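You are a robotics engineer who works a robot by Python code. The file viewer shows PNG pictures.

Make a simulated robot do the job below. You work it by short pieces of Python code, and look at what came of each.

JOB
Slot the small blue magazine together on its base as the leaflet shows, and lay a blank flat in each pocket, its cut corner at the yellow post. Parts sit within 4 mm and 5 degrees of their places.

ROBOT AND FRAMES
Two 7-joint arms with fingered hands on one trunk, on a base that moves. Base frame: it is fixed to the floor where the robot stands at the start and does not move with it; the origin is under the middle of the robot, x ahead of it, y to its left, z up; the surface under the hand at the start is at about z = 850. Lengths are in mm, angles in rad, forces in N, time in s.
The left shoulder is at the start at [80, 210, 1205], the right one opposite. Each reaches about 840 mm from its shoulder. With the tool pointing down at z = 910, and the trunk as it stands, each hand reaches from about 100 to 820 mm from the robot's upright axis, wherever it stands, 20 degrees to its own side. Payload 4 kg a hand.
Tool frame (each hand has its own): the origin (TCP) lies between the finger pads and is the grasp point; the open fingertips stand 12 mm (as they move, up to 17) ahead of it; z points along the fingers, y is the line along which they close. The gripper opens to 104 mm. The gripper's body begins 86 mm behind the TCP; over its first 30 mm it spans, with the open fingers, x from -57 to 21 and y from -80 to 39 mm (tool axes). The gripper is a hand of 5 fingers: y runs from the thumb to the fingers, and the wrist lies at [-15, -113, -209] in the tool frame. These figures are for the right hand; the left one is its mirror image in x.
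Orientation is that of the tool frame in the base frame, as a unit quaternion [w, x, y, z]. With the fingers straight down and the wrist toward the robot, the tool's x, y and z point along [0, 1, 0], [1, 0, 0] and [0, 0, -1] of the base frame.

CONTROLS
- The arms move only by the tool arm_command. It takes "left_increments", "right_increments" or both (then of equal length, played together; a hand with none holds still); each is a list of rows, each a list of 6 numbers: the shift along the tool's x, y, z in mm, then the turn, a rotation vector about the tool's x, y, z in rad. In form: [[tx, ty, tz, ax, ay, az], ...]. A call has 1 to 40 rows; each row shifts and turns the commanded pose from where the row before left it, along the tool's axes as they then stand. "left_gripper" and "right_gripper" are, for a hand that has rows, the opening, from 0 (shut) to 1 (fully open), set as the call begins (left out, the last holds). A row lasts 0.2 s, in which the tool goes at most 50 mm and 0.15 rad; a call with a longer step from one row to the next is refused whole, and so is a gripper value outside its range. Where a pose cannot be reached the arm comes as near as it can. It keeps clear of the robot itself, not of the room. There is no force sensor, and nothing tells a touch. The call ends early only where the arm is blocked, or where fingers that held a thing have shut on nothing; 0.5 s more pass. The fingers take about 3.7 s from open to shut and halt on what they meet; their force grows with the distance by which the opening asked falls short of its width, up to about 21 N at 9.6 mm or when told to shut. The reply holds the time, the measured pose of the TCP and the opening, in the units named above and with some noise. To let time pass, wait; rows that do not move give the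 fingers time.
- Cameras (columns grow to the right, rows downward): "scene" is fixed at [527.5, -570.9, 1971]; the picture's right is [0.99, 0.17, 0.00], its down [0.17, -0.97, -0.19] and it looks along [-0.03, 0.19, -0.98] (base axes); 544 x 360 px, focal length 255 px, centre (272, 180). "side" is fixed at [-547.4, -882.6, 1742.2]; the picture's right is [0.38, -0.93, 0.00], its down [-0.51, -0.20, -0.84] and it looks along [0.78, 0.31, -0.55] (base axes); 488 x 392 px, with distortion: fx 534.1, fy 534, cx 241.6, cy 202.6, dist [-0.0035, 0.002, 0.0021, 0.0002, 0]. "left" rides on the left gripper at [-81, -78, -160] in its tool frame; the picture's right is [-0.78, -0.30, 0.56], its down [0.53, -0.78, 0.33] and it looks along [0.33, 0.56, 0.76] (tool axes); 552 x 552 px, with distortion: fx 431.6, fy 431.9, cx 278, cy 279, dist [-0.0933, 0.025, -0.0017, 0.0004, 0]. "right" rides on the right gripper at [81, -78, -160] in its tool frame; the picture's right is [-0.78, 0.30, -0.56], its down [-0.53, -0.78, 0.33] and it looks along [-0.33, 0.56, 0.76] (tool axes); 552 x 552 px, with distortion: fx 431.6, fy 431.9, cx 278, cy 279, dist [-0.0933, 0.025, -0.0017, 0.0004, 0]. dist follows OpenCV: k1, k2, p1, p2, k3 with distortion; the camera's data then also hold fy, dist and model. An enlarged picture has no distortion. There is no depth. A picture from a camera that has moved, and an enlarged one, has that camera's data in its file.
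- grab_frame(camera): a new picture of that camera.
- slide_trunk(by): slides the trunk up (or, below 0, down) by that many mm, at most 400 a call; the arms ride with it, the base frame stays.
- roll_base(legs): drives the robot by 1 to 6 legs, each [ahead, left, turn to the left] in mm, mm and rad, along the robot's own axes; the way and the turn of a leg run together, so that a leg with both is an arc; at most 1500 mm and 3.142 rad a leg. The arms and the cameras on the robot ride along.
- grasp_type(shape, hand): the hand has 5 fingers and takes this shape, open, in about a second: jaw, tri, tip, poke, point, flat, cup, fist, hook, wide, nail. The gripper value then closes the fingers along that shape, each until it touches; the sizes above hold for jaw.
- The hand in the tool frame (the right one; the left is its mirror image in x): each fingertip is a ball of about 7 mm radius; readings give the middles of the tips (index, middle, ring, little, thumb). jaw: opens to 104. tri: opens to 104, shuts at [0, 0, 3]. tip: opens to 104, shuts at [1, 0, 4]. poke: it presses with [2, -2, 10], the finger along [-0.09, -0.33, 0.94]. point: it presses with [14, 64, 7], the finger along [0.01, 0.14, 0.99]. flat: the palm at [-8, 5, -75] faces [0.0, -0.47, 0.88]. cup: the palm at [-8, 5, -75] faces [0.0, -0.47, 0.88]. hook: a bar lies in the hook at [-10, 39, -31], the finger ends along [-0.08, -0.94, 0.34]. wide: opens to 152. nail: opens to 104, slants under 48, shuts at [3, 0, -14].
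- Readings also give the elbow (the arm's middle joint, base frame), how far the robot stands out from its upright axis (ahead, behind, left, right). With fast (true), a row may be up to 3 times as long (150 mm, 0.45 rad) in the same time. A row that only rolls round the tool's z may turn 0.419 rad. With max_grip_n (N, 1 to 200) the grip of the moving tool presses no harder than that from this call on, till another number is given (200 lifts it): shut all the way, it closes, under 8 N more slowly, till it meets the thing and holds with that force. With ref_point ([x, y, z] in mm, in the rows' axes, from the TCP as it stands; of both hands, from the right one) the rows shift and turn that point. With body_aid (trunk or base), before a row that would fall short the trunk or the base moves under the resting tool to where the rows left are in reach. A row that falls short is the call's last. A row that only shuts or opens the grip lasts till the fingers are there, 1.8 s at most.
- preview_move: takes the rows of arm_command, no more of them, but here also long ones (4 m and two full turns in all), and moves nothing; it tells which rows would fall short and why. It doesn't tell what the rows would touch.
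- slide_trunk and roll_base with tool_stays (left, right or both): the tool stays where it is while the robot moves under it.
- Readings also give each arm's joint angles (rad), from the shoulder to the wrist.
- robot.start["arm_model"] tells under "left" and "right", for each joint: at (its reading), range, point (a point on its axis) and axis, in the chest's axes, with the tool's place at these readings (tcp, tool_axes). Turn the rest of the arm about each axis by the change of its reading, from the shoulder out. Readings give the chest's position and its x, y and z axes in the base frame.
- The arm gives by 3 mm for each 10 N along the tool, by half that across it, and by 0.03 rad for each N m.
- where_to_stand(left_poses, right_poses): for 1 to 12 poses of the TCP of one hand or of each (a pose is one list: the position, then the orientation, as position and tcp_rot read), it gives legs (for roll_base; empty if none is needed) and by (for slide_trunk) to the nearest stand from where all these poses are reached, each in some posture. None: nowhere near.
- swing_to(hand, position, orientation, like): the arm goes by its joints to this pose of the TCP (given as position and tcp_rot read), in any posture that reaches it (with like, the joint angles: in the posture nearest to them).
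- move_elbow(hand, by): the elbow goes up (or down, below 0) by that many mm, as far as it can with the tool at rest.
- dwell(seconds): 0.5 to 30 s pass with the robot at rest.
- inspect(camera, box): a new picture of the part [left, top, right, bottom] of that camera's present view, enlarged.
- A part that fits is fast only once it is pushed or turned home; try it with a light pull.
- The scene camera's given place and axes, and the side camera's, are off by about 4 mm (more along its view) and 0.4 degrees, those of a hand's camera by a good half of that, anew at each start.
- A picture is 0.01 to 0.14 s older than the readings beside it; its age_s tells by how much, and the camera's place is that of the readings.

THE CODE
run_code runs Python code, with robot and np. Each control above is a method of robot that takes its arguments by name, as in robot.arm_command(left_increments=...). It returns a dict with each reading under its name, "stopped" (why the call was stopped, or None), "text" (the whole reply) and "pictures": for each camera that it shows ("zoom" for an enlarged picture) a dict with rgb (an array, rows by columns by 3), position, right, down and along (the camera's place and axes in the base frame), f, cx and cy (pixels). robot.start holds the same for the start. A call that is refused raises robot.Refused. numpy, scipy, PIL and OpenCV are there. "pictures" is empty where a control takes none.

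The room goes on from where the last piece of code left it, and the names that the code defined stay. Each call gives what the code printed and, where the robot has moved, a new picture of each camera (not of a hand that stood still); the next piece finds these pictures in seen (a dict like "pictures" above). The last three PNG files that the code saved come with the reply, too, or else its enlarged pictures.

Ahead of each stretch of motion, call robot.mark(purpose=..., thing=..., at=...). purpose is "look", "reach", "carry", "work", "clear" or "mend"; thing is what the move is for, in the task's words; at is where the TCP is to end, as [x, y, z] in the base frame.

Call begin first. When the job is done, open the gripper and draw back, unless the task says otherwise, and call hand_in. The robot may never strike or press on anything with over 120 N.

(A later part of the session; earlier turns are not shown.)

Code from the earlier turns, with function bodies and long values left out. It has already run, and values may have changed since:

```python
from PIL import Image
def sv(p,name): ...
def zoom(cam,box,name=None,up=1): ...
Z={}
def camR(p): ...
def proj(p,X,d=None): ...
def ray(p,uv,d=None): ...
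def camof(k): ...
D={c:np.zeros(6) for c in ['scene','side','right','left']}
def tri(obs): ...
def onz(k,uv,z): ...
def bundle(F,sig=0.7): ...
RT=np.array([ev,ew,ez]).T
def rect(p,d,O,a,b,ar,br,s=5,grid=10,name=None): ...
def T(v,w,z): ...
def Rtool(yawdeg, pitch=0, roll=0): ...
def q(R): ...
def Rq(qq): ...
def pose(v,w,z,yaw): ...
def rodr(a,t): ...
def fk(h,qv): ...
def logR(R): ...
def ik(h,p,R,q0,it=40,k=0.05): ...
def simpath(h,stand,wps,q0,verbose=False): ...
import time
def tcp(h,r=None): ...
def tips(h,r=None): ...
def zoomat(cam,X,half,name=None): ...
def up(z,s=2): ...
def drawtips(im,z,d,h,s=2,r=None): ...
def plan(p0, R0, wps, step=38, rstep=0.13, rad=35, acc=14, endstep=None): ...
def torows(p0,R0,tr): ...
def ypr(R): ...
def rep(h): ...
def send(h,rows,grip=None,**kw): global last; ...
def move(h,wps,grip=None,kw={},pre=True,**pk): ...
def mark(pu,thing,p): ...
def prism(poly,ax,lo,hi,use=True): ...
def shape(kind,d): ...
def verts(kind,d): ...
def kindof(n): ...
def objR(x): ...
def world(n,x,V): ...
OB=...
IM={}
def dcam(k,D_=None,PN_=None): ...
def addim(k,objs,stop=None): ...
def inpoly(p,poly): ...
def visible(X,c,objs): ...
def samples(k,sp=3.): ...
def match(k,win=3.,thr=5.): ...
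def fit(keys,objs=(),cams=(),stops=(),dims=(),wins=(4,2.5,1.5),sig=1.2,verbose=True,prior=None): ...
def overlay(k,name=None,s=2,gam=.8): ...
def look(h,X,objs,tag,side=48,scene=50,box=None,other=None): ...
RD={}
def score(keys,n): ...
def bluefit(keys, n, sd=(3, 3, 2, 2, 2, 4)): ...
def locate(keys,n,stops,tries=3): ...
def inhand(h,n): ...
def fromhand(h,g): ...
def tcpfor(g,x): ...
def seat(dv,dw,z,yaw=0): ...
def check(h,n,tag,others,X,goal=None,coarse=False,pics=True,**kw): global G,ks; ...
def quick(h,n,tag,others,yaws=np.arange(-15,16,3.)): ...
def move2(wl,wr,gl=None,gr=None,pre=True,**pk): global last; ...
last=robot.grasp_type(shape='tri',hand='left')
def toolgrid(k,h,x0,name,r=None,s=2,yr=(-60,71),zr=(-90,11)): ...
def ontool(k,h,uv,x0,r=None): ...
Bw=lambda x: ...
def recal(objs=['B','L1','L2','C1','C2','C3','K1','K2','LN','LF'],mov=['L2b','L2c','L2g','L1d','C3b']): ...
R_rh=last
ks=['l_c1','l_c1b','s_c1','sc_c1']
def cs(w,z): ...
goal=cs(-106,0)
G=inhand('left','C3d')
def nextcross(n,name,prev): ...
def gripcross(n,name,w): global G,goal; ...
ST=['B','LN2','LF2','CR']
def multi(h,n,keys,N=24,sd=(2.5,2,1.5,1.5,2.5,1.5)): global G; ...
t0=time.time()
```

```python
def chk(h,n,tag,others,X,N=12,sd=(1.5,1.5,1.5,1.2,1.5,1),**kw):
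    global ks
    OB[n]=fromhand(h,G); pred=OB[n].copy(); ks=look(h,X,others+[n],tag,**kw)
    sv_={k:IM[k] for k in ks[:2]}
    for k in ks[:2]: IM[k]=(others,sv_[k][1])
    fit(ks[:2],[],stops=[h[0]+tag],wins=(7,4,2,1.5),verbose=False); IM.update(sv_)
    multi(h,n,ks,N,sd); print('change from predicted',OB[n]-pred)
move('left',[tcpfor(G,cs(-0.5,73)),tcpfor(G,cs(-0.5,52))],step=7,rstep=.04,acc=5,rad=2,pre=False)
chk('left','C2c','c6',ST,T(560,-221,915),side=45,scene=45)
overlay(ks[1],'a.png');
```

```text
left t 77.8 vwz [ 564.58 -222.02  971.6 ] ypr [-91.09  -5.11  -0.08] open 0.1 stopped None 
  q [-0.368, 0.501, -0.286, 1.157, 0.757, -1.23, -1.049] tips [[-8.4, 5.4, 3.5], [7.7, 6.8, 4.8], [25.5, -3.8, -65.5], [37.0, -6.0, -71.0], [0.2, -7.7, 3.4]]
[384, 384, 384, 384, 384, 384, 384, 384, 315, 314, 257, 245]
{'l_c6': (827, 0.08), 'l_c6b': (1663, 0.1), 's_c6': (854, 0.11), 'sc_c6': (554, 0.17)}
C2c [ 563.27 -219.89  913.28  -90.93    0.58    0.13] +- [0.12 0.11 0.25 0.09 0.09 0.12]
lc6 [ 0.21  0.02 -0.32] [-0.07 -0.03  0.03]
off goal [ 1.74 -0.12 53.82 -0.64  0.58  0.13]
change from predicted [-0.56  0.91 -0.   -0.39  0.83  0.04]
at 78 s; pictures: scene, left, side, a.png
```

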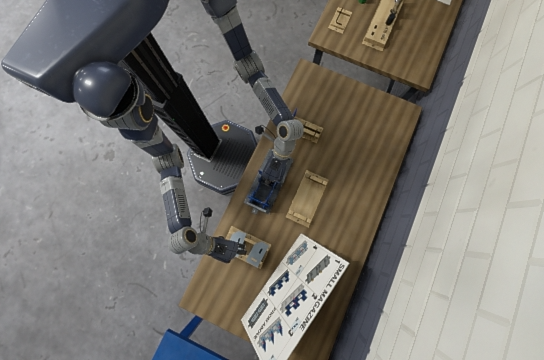

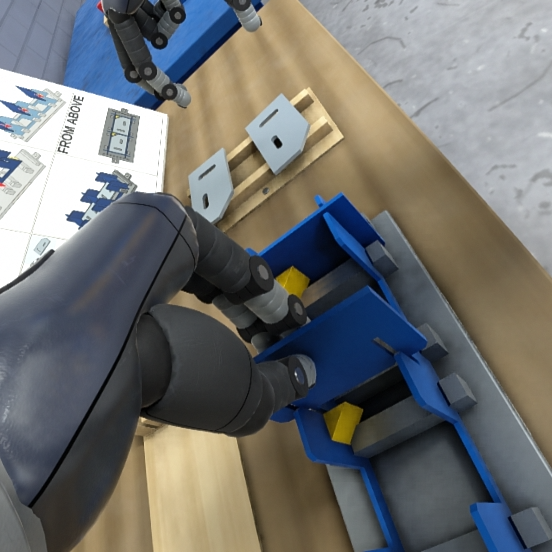

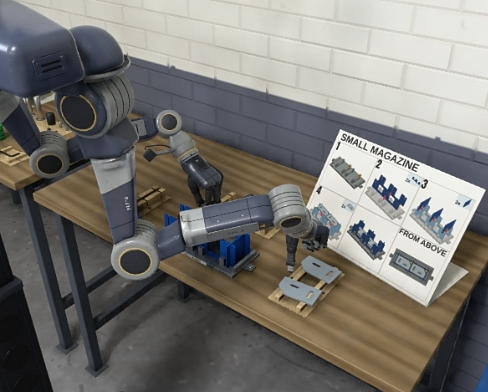

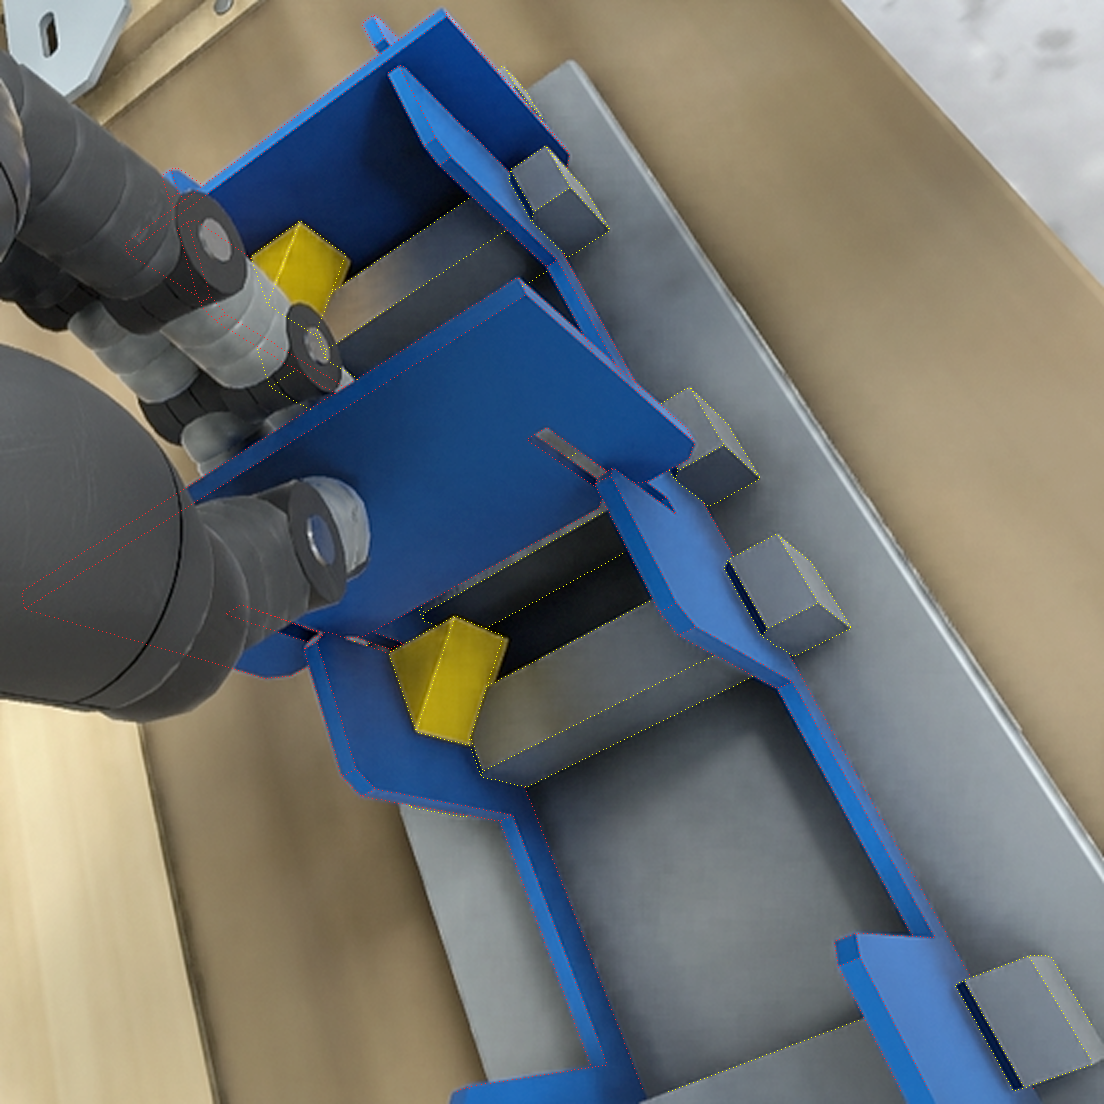

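```python
mark('work','second cross plate',tcpfor(G,goal)[0])
p0,R0=tcp('left')
send('left',torows(p0,R0,[tcpfor(G,cs(-0.4,z)) for z in (51,47,42,37,31,25,20)]))
chk('left','C2d','c7',ST,T(560,-221,910),side=45,scene=45)
overlay(ks[1],'a.png');
```

```text
left t 79.6 vwz [ 562.44 -220.63  937.  ] ypr [-90.28  -5.66   0.08] open 0.1 stopped None 
  q [-0.375, 0.469, -0.281, 1.08, 0.78, -1.134, -1.117] tips [[-8.4, 5.4, 3.5], [7.7, 6.8, 4.8], [25.5, -3.8, -65.5], [37.0, -6.0, -71.0], [0.2, -7.7, 3.4]]
[322, 322, 322, 322, 322, 322, 295, 295, 293, 239, 179, 177]
{'l_c7': (927, 0.09), 'l_c7b': (1573, 0.1), 's_c7': (871, 0.17), 'sc_c7': (541, 0.3)}
C2d [ 561.33 -218.68  878.92  -90.45    1.41   -0.18] +- [0.15 0.13 0.27 0.16 0.09 0.19]
lc7 [-0.22 -0.47  0.43] [ 0.02 -0.01 -0.  ]
off goal [-0.2   1.1  19.46 -0.17  1.41 -0.18]
change from predicted [ 0.07  0.41  0.26 -0.34  1.39 -0.17]
at 80 s; pictures: scene, left, side, a.png
```

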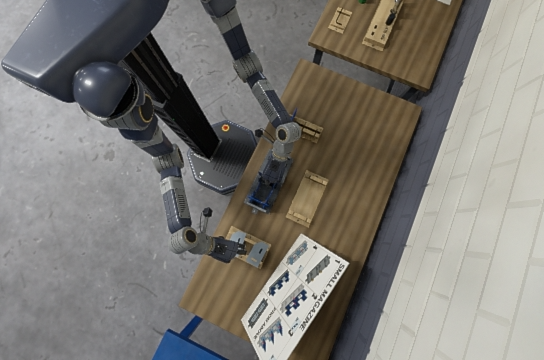

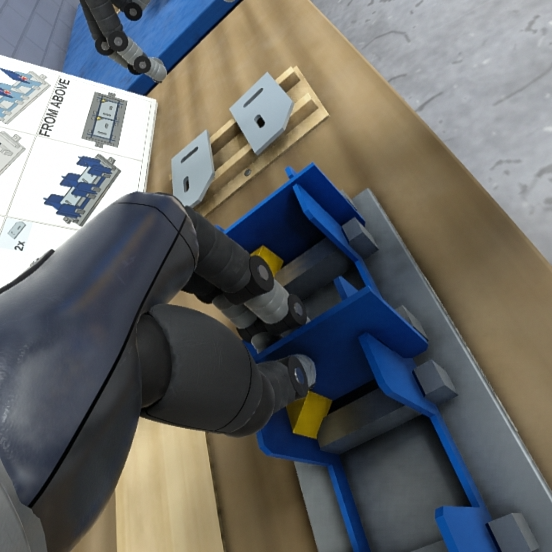

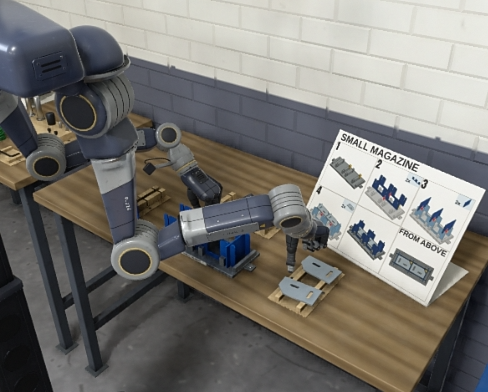

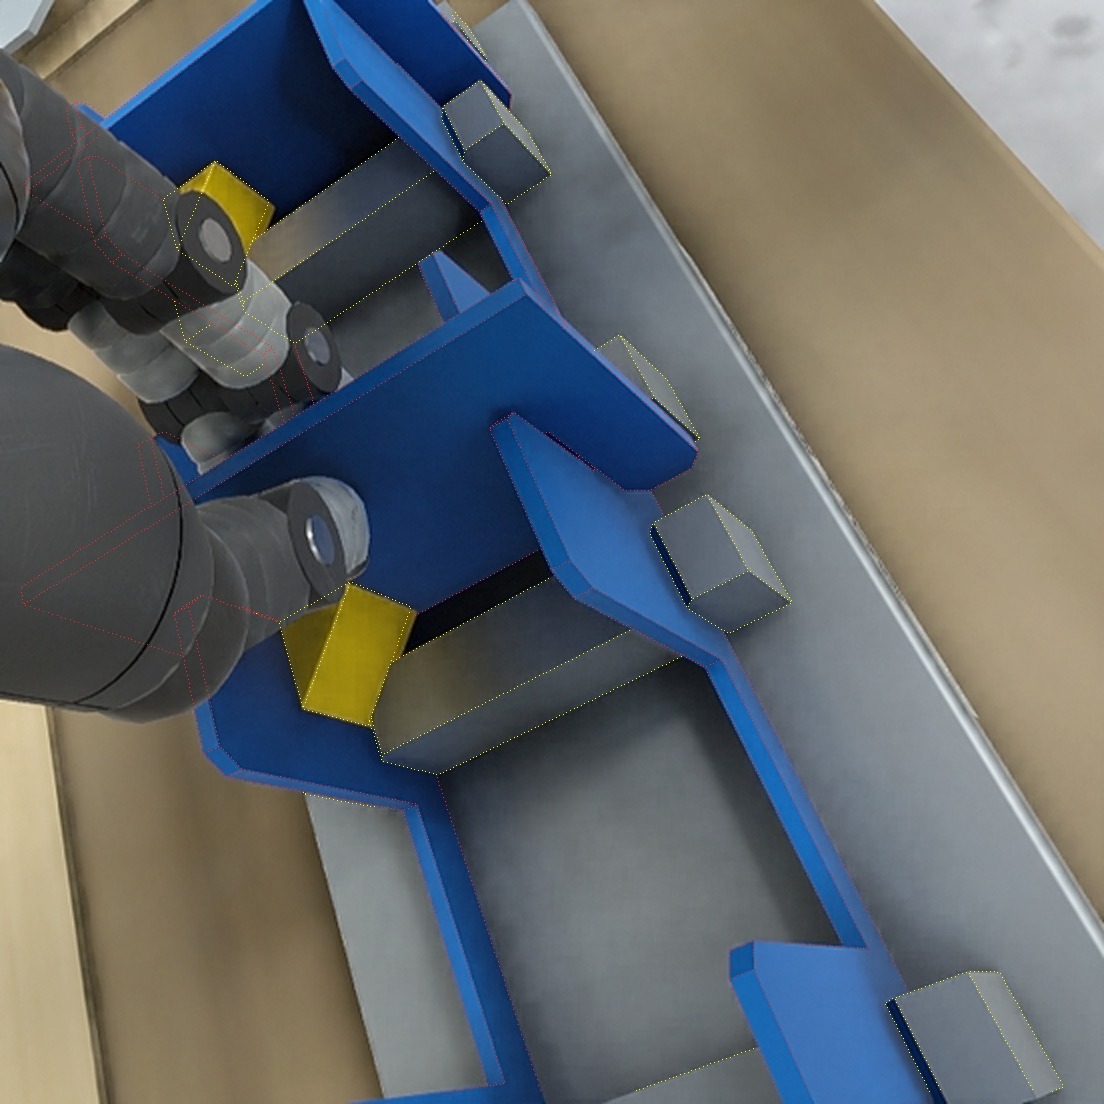

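```python
move('left',[tcpfor(G,cs(0,-2))],step=7,rstep=.02,acc=4,rad=1,pre=False)
chk('left','CM','c8',ST,T(560,-221,905),side=45,scene=45)
fit(ks,['CM','CR','LN2','LF2'],stops=['lc8'],wins=(3,1.5))
overlay(ks[1],'a.png');
```

```text
left t 80.8 vwz [ 561.25 -220.85  917.4 ] ypr [-90.19  -6.93   0.13] open 0.1 stopped None 
  q [-0.375, 0.459, -0.271, 1.014, 0.826, -1.077, -1.196] tips [[-9.2, 5.4, 3.7], [9.4, 4.8, 4.1], [25.5, -3.8, -65.5], [37.0, -6.0, -71.0], [0.2, -7.7, 3.4]]
[303, 303, 303, 303, 302, 247, 233, 198, 177, 135, 123, 60]
{'l_c8': (955, 0.08), 'l_c8b': (1600, 0.11), 's_c8': (933, 0.11), 'sc_c8': (557, 0.18)}
CM [ 561.5  -219.31  859.34  -90.37    0.19   -0.06] +- [0.11 0.2  0.35 0.15 0.25 0.15]
lc8 [ 0.25 -0.11 -0.56] [-0.07  0.03  0.07]
off goal [-0.03  0.47 -0.12 -0.08  0.19 -0.06]
change from predicted [ 1.31  0.88  0.05 -0.02  0.04  0.17]
{'l_c8': (953, 0.07), 'l_c8b': (1607, 0.08), 's_c8': (944, 0.08), 'sc_c8': (578, 0.17)}
CM [ 561.49 -219.32  859.23  -90.38    0.16    0.01] +- [0.11 0.22 0.36 0.16 0.25 0.16]
CR [ 561.66 -326.3   859.35  -90.43   -0.01    0.01] +- [0.14 0.13 0.08 0.11 0.12 0.17]
LN2 [ 530.75 -219.59  859.48   -0.09    0.     -0.  ] +- [0.04 0.05 0.07 0.02 0.04 0.05]
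LF2 [ 592.53 -220.04  859.44   -0.08    0.     -0.01] +- [0.08 0.07 0.13 0.04 0.04 0.09]
lc8 [ 0.23  0.19 -0.54] [-0.01  0.03  0.02]
at 81 s; pictures: scene, left, side, a.png
```

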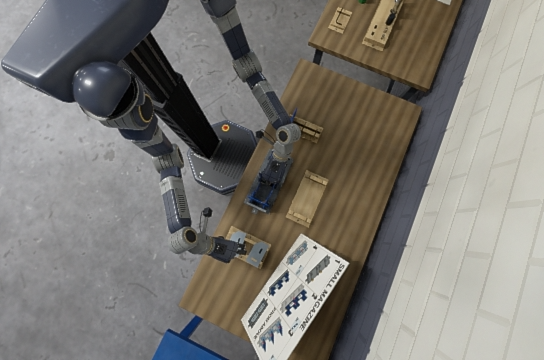

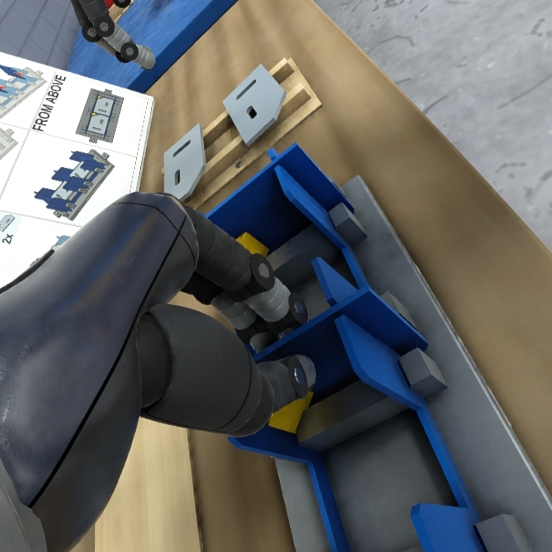

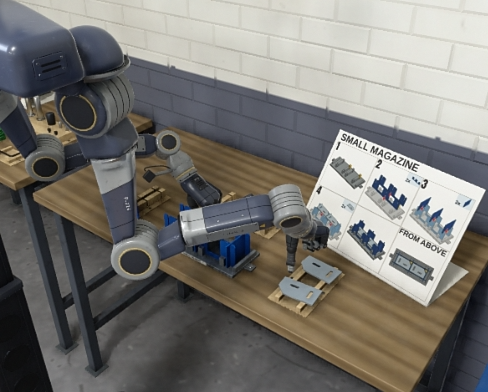

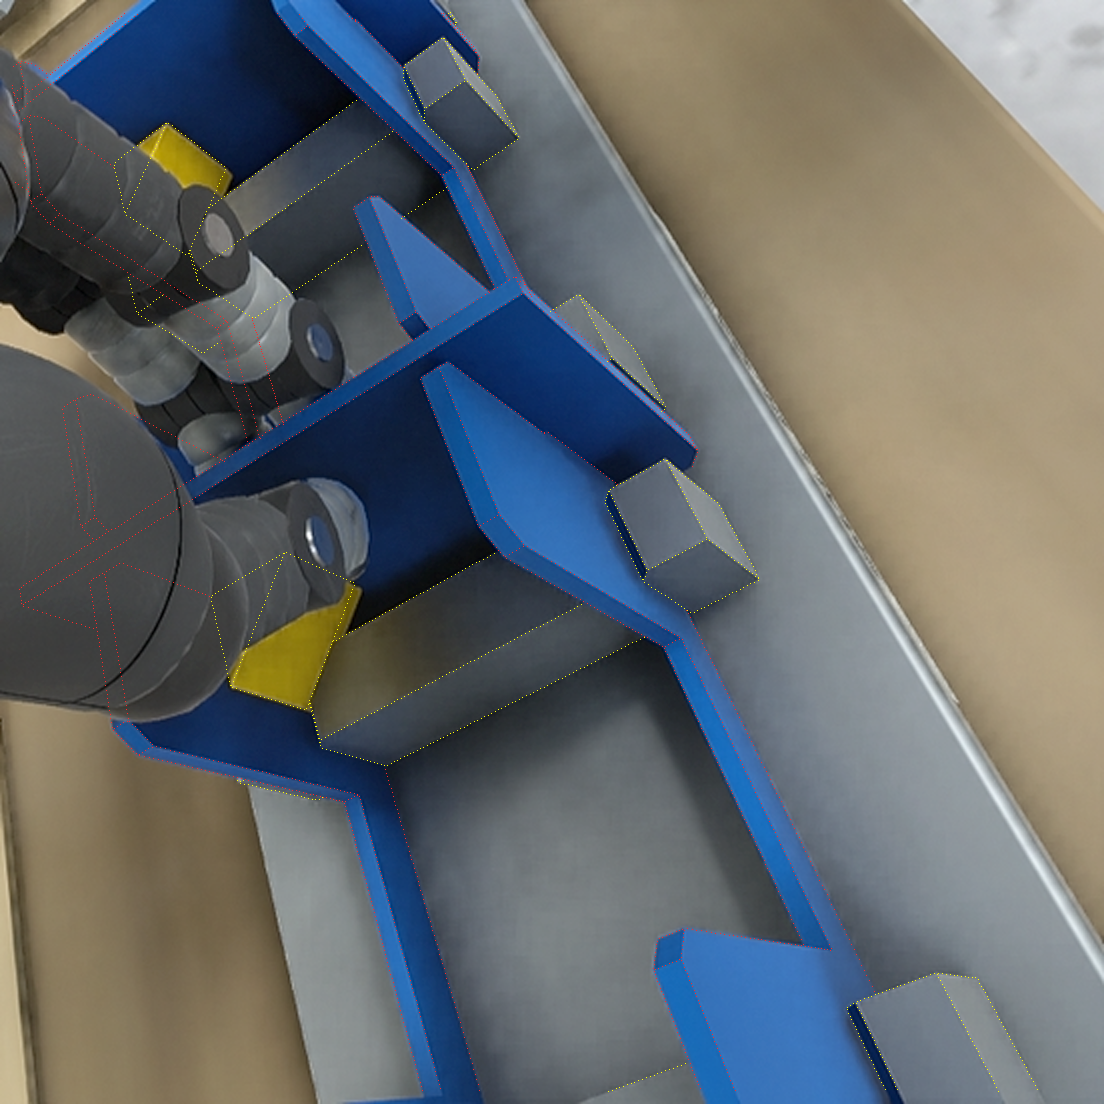

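```python
nextcross('C1','third cross plate','second cross plate')
p,R=tcp('left'); assert np.linalg.norm(p-T(OB['C1'][0],OB['C1'][1],913))<6 and not last['stopped']
gripcross('C1','third cross plate',106)
ST=['B','LN2','LF2','CR','CM']
chk('left','C1b','c9',ST,T(560,-130,930),N=24,sd=(2.5,3,1.5,2,3,1.5),side=45,scene=45)
for k,nm in zip(ks[1:],'abc'): overlay(k,nm+'.png')
```

```text
left t 82.3 vwz [ 561.05 -219.35  916.5 ] ypr [-90.19  -6.81   0.11] open 22.4 stopped None 
  q [-0.377, 0.459, -0.271, 1.012, 0.826, -1.077, -1.196] tips [[-9.0, 19.1, 4.6], [8.2, 18.5, 4.9], [24.6, -6.7, -57.7], [37.1, -7.4, -62.2], [0.0, -18.7, 3.2]]
19 every row is in reach
left fingertips at the last pose, as now bent (base frame): [[557.0, -89.0, 908.0], [562.0, -71.0, 908.0], [541.0, -49.0, 970.0], [543.0, -37.0, 974.0], [523.0, -70.0, 909.0]]
left t 86.6 vwz [540.22  71.1  911.3 ] ypr [ 0.14  0.07 -0.09] open 22.4 stopped None 
  q [-0.084, -0.237, -0.094, 1.756, -0.157, -0.885, 0.229] tips [[-9.0, 19.1, 4.6], [8.2, 18.5, 4.9], [25.0, -7.5, -55.5], [37.1, -7.4, -62.2], [0.0, -18.7, 3.2]]
left t 88.3 vwz [541.45  69.26 912.3 ] ypr [ 0.14  0.07 -0.09] open 1.1 stopped None 
  q [-0.084, -0.23, -0.096, 1.756, -0.159, -0.894, 0.232] tips [[-9.4, 5.5, 4.0], [9.1, 5.2, 2.4], [24.8, -6.3, -59.3], [35.7, -7.3, -65.8], [0.2, -8.1, 2.1]]
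20 every row is in reach
left fingertips at the last pose, as now bent (base frame): [[501.0, -261.0, 992.0], [519.0, -264.0, 993.0], [537.0, -257.0, 1056.0], [548.0, -260.0, 1062.0], [514.0, -249.0, 994.0]]
left t 92.9 vwz [ 561.88 -114.02  996.2 ] ypr [-90.38   0.02   0.11] open 1.3 stopped None 
  q [-0.197, 0.38, -0.204, 1.431, 0.665, -1.527, -1.115] tips [[-8.0, 5.2, 3.9], [9.1, 5.2, 2.4], [24.5, -3.8, -65.7], [36.8, -4.9, -69.2], [0.2, -8.1, 2.1]]
[456, 455, 455, 455, 455, 455, 455, 327, 324, 323, 317, 265, 229, 195, 176, 176, 170, 163, 161, 135, 126, 92, 73, 37]
{'l_c9': (696, 0.08), 'l_c9b': (1294, 0.1), 's_c9': (461, 0.14), 'sc_c9': (490, 0.19)}
C1b [ 563.73 -108.9   937.41  -90.21    3.48   -0.54] +- [0.08 0.06 0.1  0.07 0.07 0.11]
lc9 [-0.16  0.37  0.16] [-0.08  0.04 -0.  ]
off goal [ 2.04  4.87 77.96  0.07  3.48 -0.54]
change from predicted [ 0.29  5.48 -0.99  0.35  3.52 -0.34]
at 93 s; pictures: scene, left, side, a.png, b.png, c.png
```

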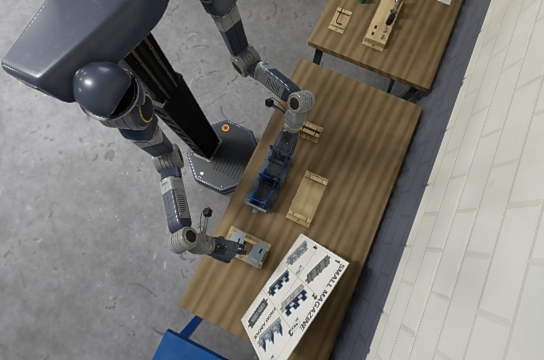

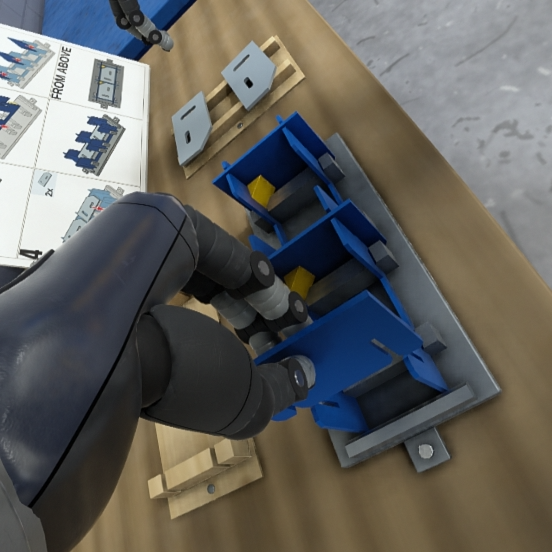

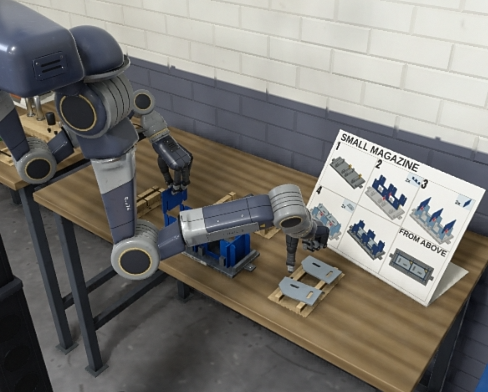

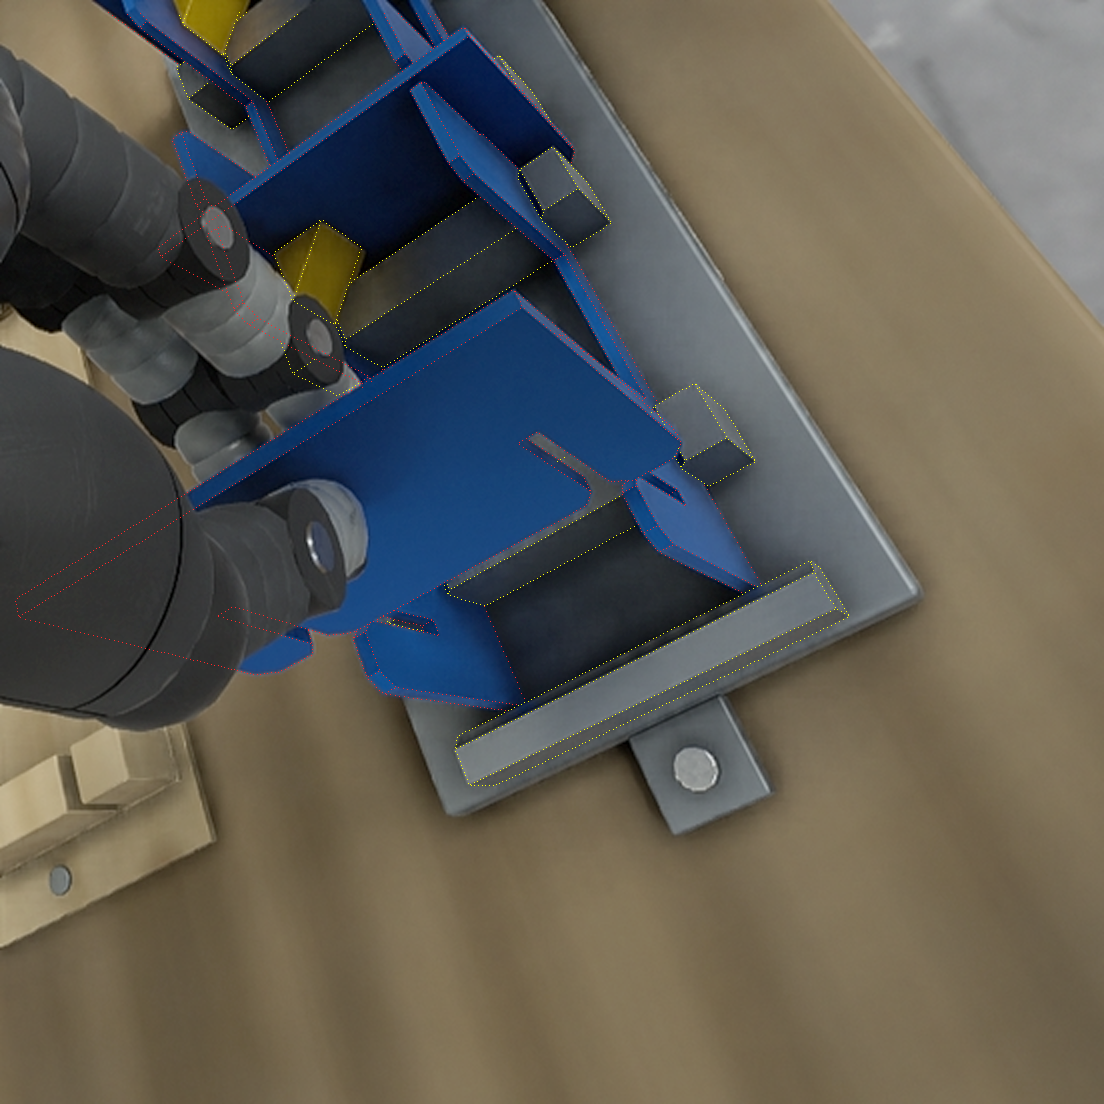

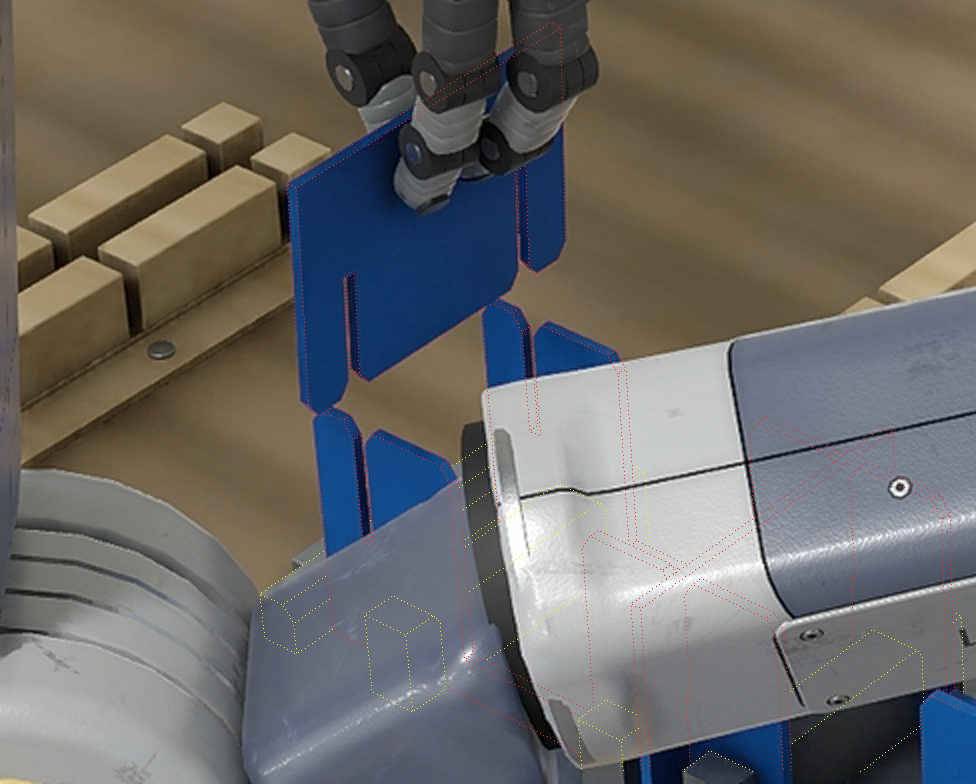

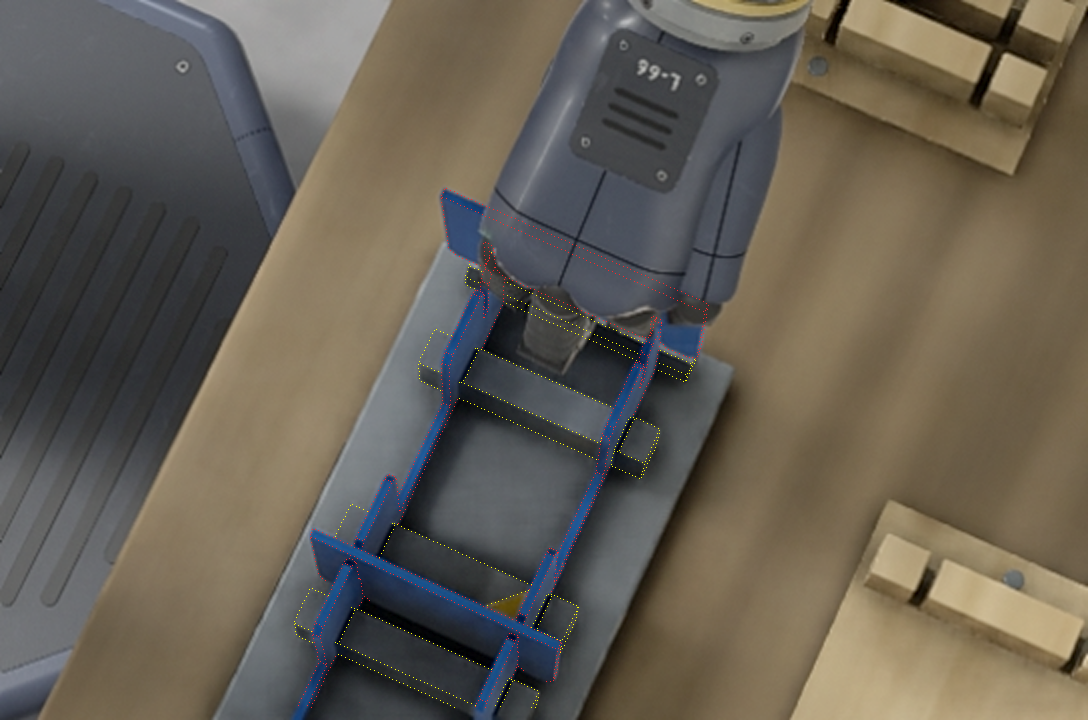

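```python
move('left',[tcpfor(G,cs(106,73)),tcpfor(G,cs(106,45))],step=7,rstep=.04,acc=5,rad=2,pre=False)
chk('left','C1c','c10',ST,T(560,-130,915),side=45,scene=45)
overlay(ks[1],'a.png');
```

```text
left t 94.8 vwz [ 560.16 -115.32  963.9 ] ypr [-90.27  -3.06  -0.39] open 1.7 stopped None 
  q [-0.185, 0.337, -0.187, 1.354, 0.717, -1.435, -1.215] tips [[-8.2, 5.6, 3.2], [9.1, 5.2, 2.4], [24.5, -3.8, -65.7], [36.8, -4.9, -69.2], [1.0, -7.9, 2.7]]
[492, 492, 492, 492, 492, 492, 492, 492, 294, 294, 266, 232]
{'l_c10': (816, 0.11), 'l_c10b': (1233, 0.13), 's_c10': (440, 0.15), 'sc_c10': (480, 0.16)}
C1c [ 561.1  -113.14  905.92  -90.28    0.29    0.63] +- [0.09 0.06 0.1  0.08 0.07 0.12]
lc10 [-0.9   0.9   0.69] [-0.04 -0.05  0.03]
off goal [-0.59  0.64 46.46  0.01  0.29  0.63]
change from predicted [-0.37  0.22  1.01 -0.16 -0.11  0.64]
at 95 s; pictures: scene, left, side, a.png
```

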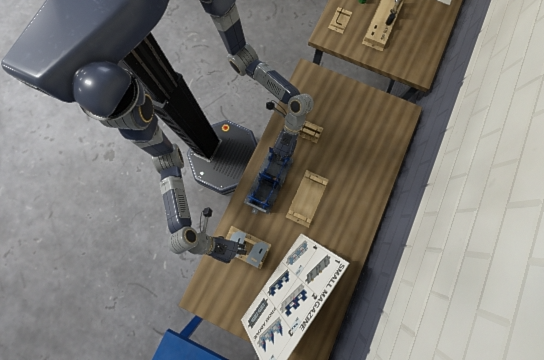

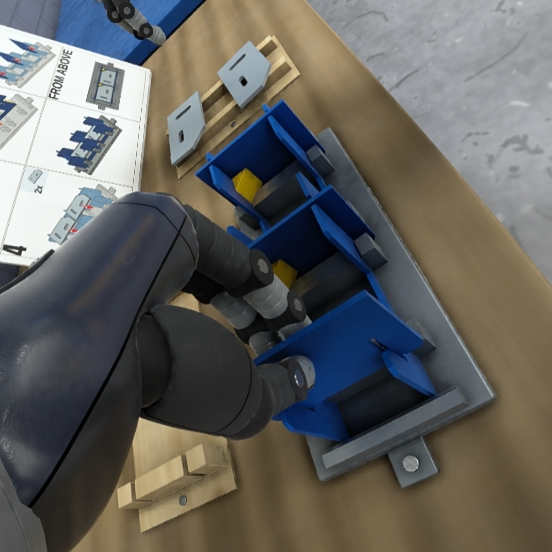

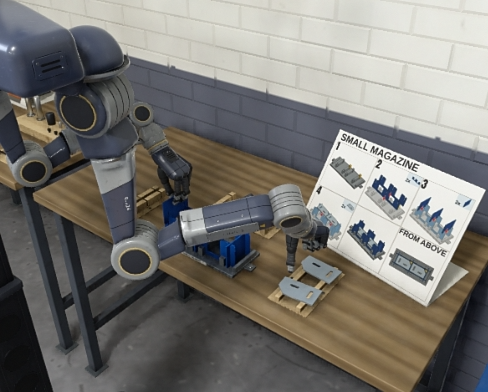

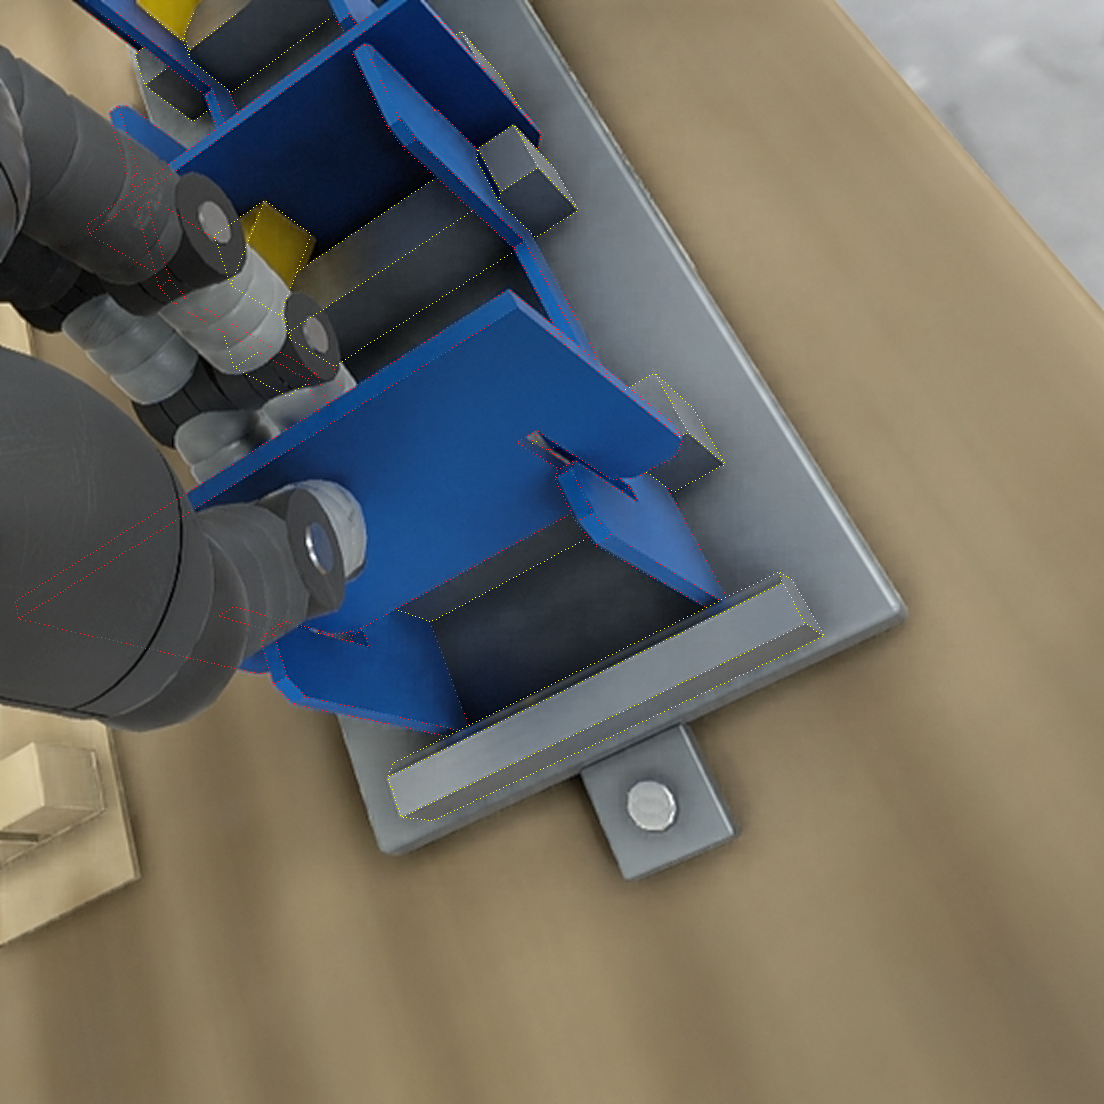

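```python
mark('work','third cross plate',tcpfor(G,goal)[0])
move('left',[tcpfor(G,cs(106,39)),tcpfor(G,cs(106,-2))],step=7,rstep=.02,acc=4,rad=1,pre=False)
chk('left','CL','c11',ST,T(560,-130,905),side=45,scene=45)
fit(ks,['CL','CM','CR','LN2','LF2'],stops=['lc11'],wins=(3,1.5))
overlay(ks[1],'a.png');
for nm,uv,x0 in (('ring PIP',(427,520),-18.5),('ring DIP',(533,384),-18),('idx PIP',(389,741),15),('idx DIP',(505,831),15),('mid PIP',(296,731),-3),('thumb IP',(919,319),9.5)):
    print(nm,ontool('l_rh','right',np.array(uv)/2,x0,R_rh))
toolgrid('l_rh','right',-18.5,'b.png',R_rh)
```

```text
left t 96.8 vwz [ 561.35 -114.37  916.9 ] ypr [-90.39  -3.61  -0.2 ] open 1.8 stopped None 
  q [-0.187, 0.318, -0.185, 1.218, 0.742, -1.312, -1.323] tips [[-8.2, 5.6, 3.2], [9.1, 5.2, 2.4], [24.5, -3.8, -65.7], [36.8, -4.9, -69.2], [1.0, -7.9, 2.7]]
[415, 415, 415, 415, 415, 415, 415, 415, 413, 312, 255, 226]
{'l_c11': (907, 0.09), 'l_c11b': (1127, 0.09), 's_c11': (401, 0.12), 'sc_c11': (448, 0.14)}
CL [ 561.61 -113.34  859.54  -90.38    0.22   -0.04] +- [0.11 0.07 0.1  0.11 0.08 0.14]
lc11 [-0.33  1.16 -0.61] [-0.02 -0.02 -0.01]
off goal [-0.08  0.44  0.08 -0.09  0.22 -0.04]
change from predicted [-0.88 -0.59  0.63  0.01  0.48 -0.48]
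{'l_c11': (891, 0.09), 'l_c11b': (1125, 0.09), 's_c11': (402, 0.1), 'sc_c11': (443, 0.14)}
CL [ 561.56 -113.34  859.55  -90.35    0.23   -0.07] +- [0.12 0.07 0.11 0.11 0.08 0.14]
CM [ 561.45 -219.27  859.32  -90.35    0.2    -0.01] +- [0.17 0.31 0.12 0.21 0.27 0.27]
CR [ 562.39 -328.72  859.33  -87.49    1.73    0.02] +- [0.95 3.99 5.   3.3  3.87 1.02]
LN2 [ 530.71 -219.54  859.53   -0.06    0.01   -0.05] +- [0.06 0.09 0.1  0.04 0.04 0.06]
LF2 [ 592.55 -219.95  859.53   -0.03    0.     -0.18] +- [0.19 0.14 0.28 0.07 0.05 0.19]
lc11 [-0.15  0.99 -0.68] [-0.05 -0.05  0.01]
ring PIP [-18.5   25.79 -35.44]
ring DIP [-18.    -0.39 -38.12]
idx PIP [ 15.    47.55 -33.55]
idx DIP [15.   47.95 -8.83]
mid PIP [ -3.    60.95 -35.47]
thumb IP [  9.5  -48.78 -17.33]
at 97 s; pictures: scene, left, side, a.png, b.png
```

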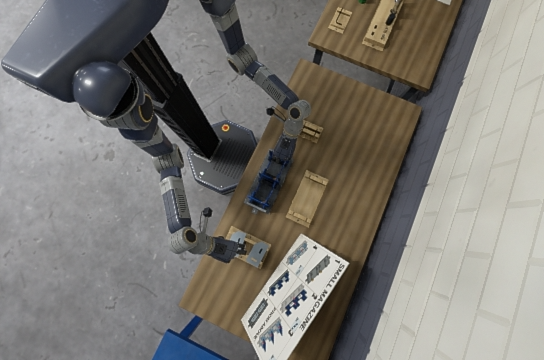

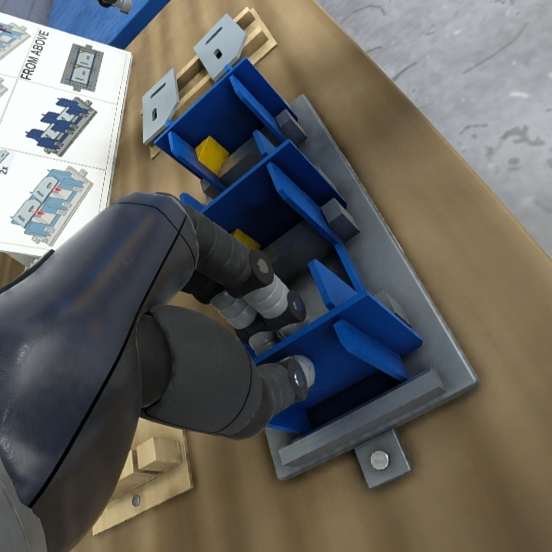

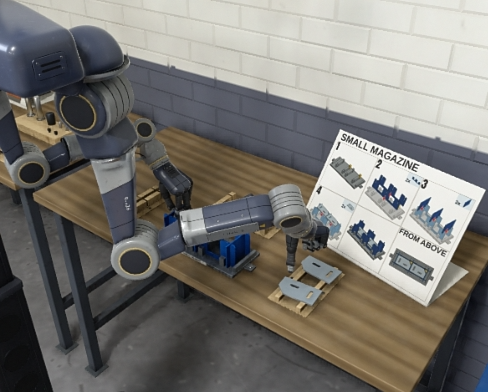

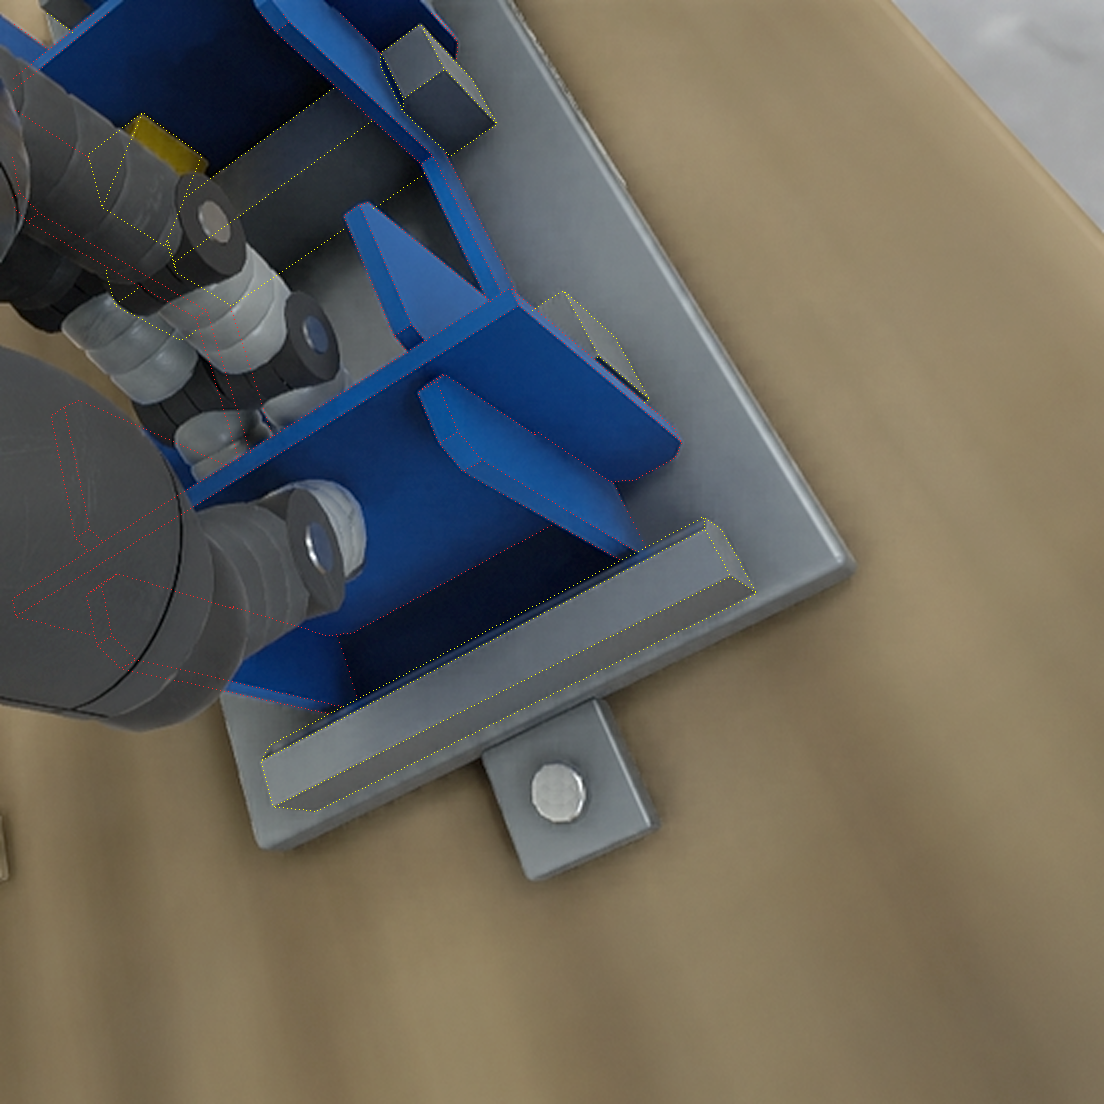

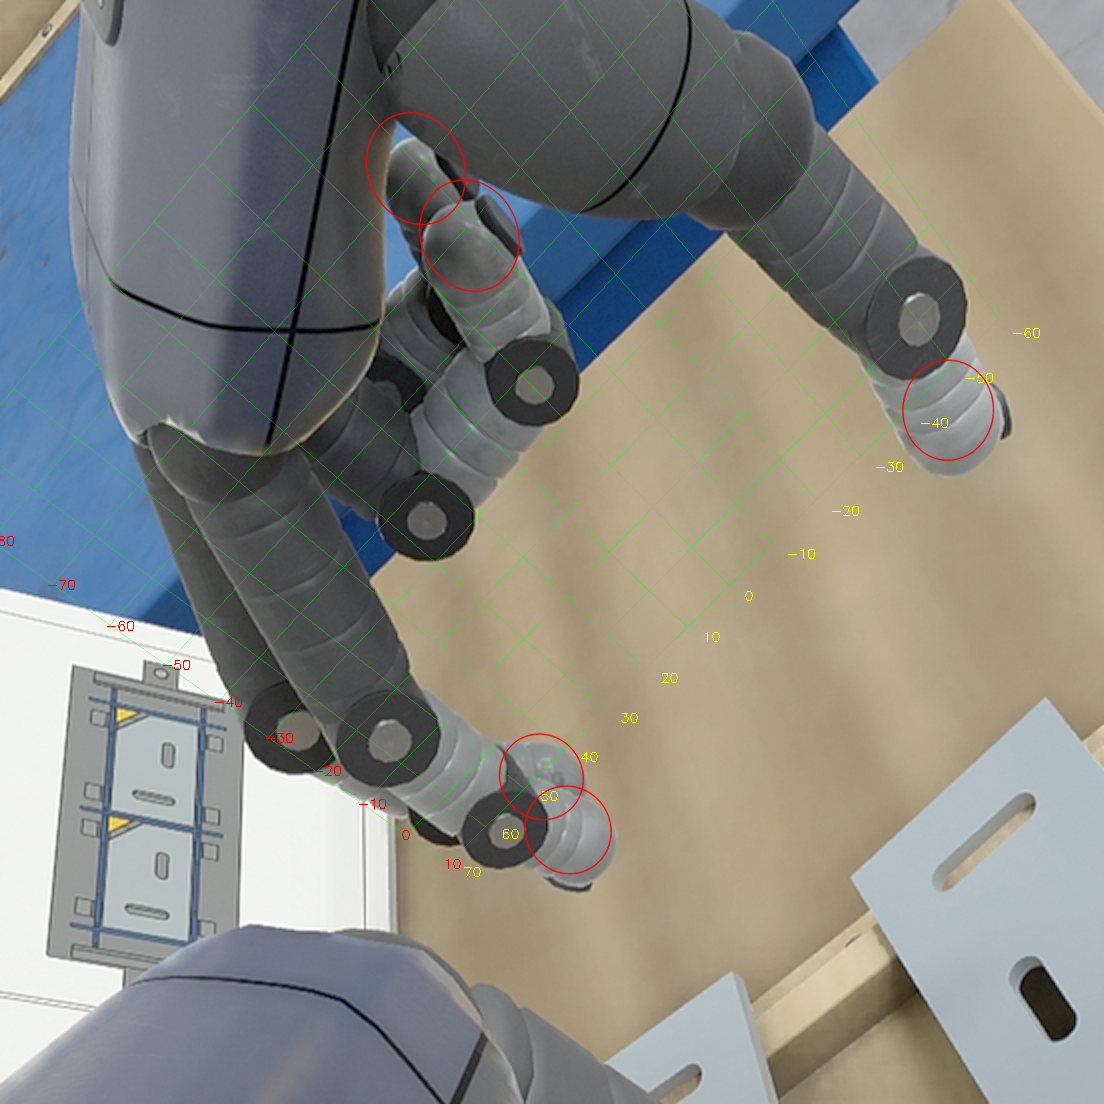

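```python
OB['CR']=np.array([561.66,-326.3,859.35,-90.43,0,0]); ST=['B','LN2','LF2','CR','CM','CL']
print('bar inner edges',onz('r_blank2',(482,497),865.4)@RT,onz('r_blank2',(712,597),865.4)@RT)
print('closed: little PIP',ontool('s_p12','right',np.array([665,264])/2,-50,RD['p12']),ontool('s_g2','right',np.array([706,208])/2,-50,RD['g2']))
p,R=tcp('left'); mark('clear','third cross plate',T(590,30,1000))
send('left',[[0]*6],grip=0.22)
def kgrasp(n,dz=0):
    K=OB[n]; R=Rtool(K[3]); return T(*K[:3])+R@[1.5,0.5,-4.2-dz],R
p,R=tcp('left')
mark('reach','first blank',kgrasp('K1')[0])
move2([(p+[0,0,70],R),(T(590,30,1000),Rtool(-90))],[kgrasp('K1',16)],acc=10,rad=25)
ks=look('right',T(546,-521,880),['K1','K2'],'k1',side=41,scene=45)
fit(ks[:2],[],stops=['rk1'],wins=(5,3,1.5))
Image.fromarray(drawtips(overlay(ks[1]),Z[ks[1]],D['right'],'right')).save('a.png')
Image.fromarray(drawtips(overlay(ks[2]),Z[ks[2]],D['side'],'right')).save('b.png')
print('want',kgrasp('K1',16)[0]@RT)
```

```text
bar inner edges [ 574.49 -495.14  865.4 ] [ 580.34 -543.44  865.4 ]
closed: little PIP [-50.     6.51 -46.9 ] [-50.    10.5  -45.98]
left t 98.3 vwz [ 560.48 -114.61  915.2 ] ypr [-90.39  -3.5   -0.21] open 23.3 stopped None 
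  q [-0.187, 0.316, -0.185, 1.215, 0.74, -1.309, -1.326] tips [[-7.5, 19.2, 4.2], [9.3, 18.3, 4.3], [24.8, -6.8, -56.9], [35.6, -7.7, -62.8], [-0.1, -18.9, 1.4]]
10 every row is in reach
left fingertips at the last pose, as now bent (base frame): [[563.0, -142.0, 996.0], [580.0, -146.0, 996.0], [601.0, -127.0, 1057.0], [613.0, -128.0, 1063.0], [581.0, -108.0, 998.0]]
right fingertips at the last pose, as now bent (base frame): [[436.0, -645.0, 885.0], [434.0, -662.0, 885.0], [381.0, -668.0, 945.0], [378.0, -680.0, 951.0], [349.0, -638.0, 886.0]]
left t 100.7 vwz [ 588.75   30.33 1000.8 ] ypr [-90.26  -0.34   0.05] open 23.2 stopped None 
  q [0.105, 0.393, -0.087, 1.421, 0.703, -1.77, -1.44] tips [[-7.5, 19.2, 4.2], [9.3, 18.3, 4.3], [25.4, -6.9, -54.8], [35.7, -8.0, -61.7], [-0.1, -18.9, 1.4]]
right t 100.7 vwz [ 548.1  -518.18  889.4 ] ypr [ 5.43  0.06 -0.25] open 72.0 stopped None 
  q [1.196, 0.182, -0.403, 1.316, 0.623, -1.11, -1.059] tips [[8.4, 43.4, 3.8], [-8.1, 43.7, 4.1], [-24.5, -8.0, -56.3], [-37.4, -7.9, -62.6], [0.3, -44.6, 3.0]]
{'r_k1': (239, 0.08), 'r_k1b': (377, 0.05)}
rk1 [-0.32  0.47  0.34] [-0.1  -0.07  0.01]
want [ 547.63 -518.68  887.67]
at 101 s; pictures: scene, right, left, side, a.png, b.png
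```

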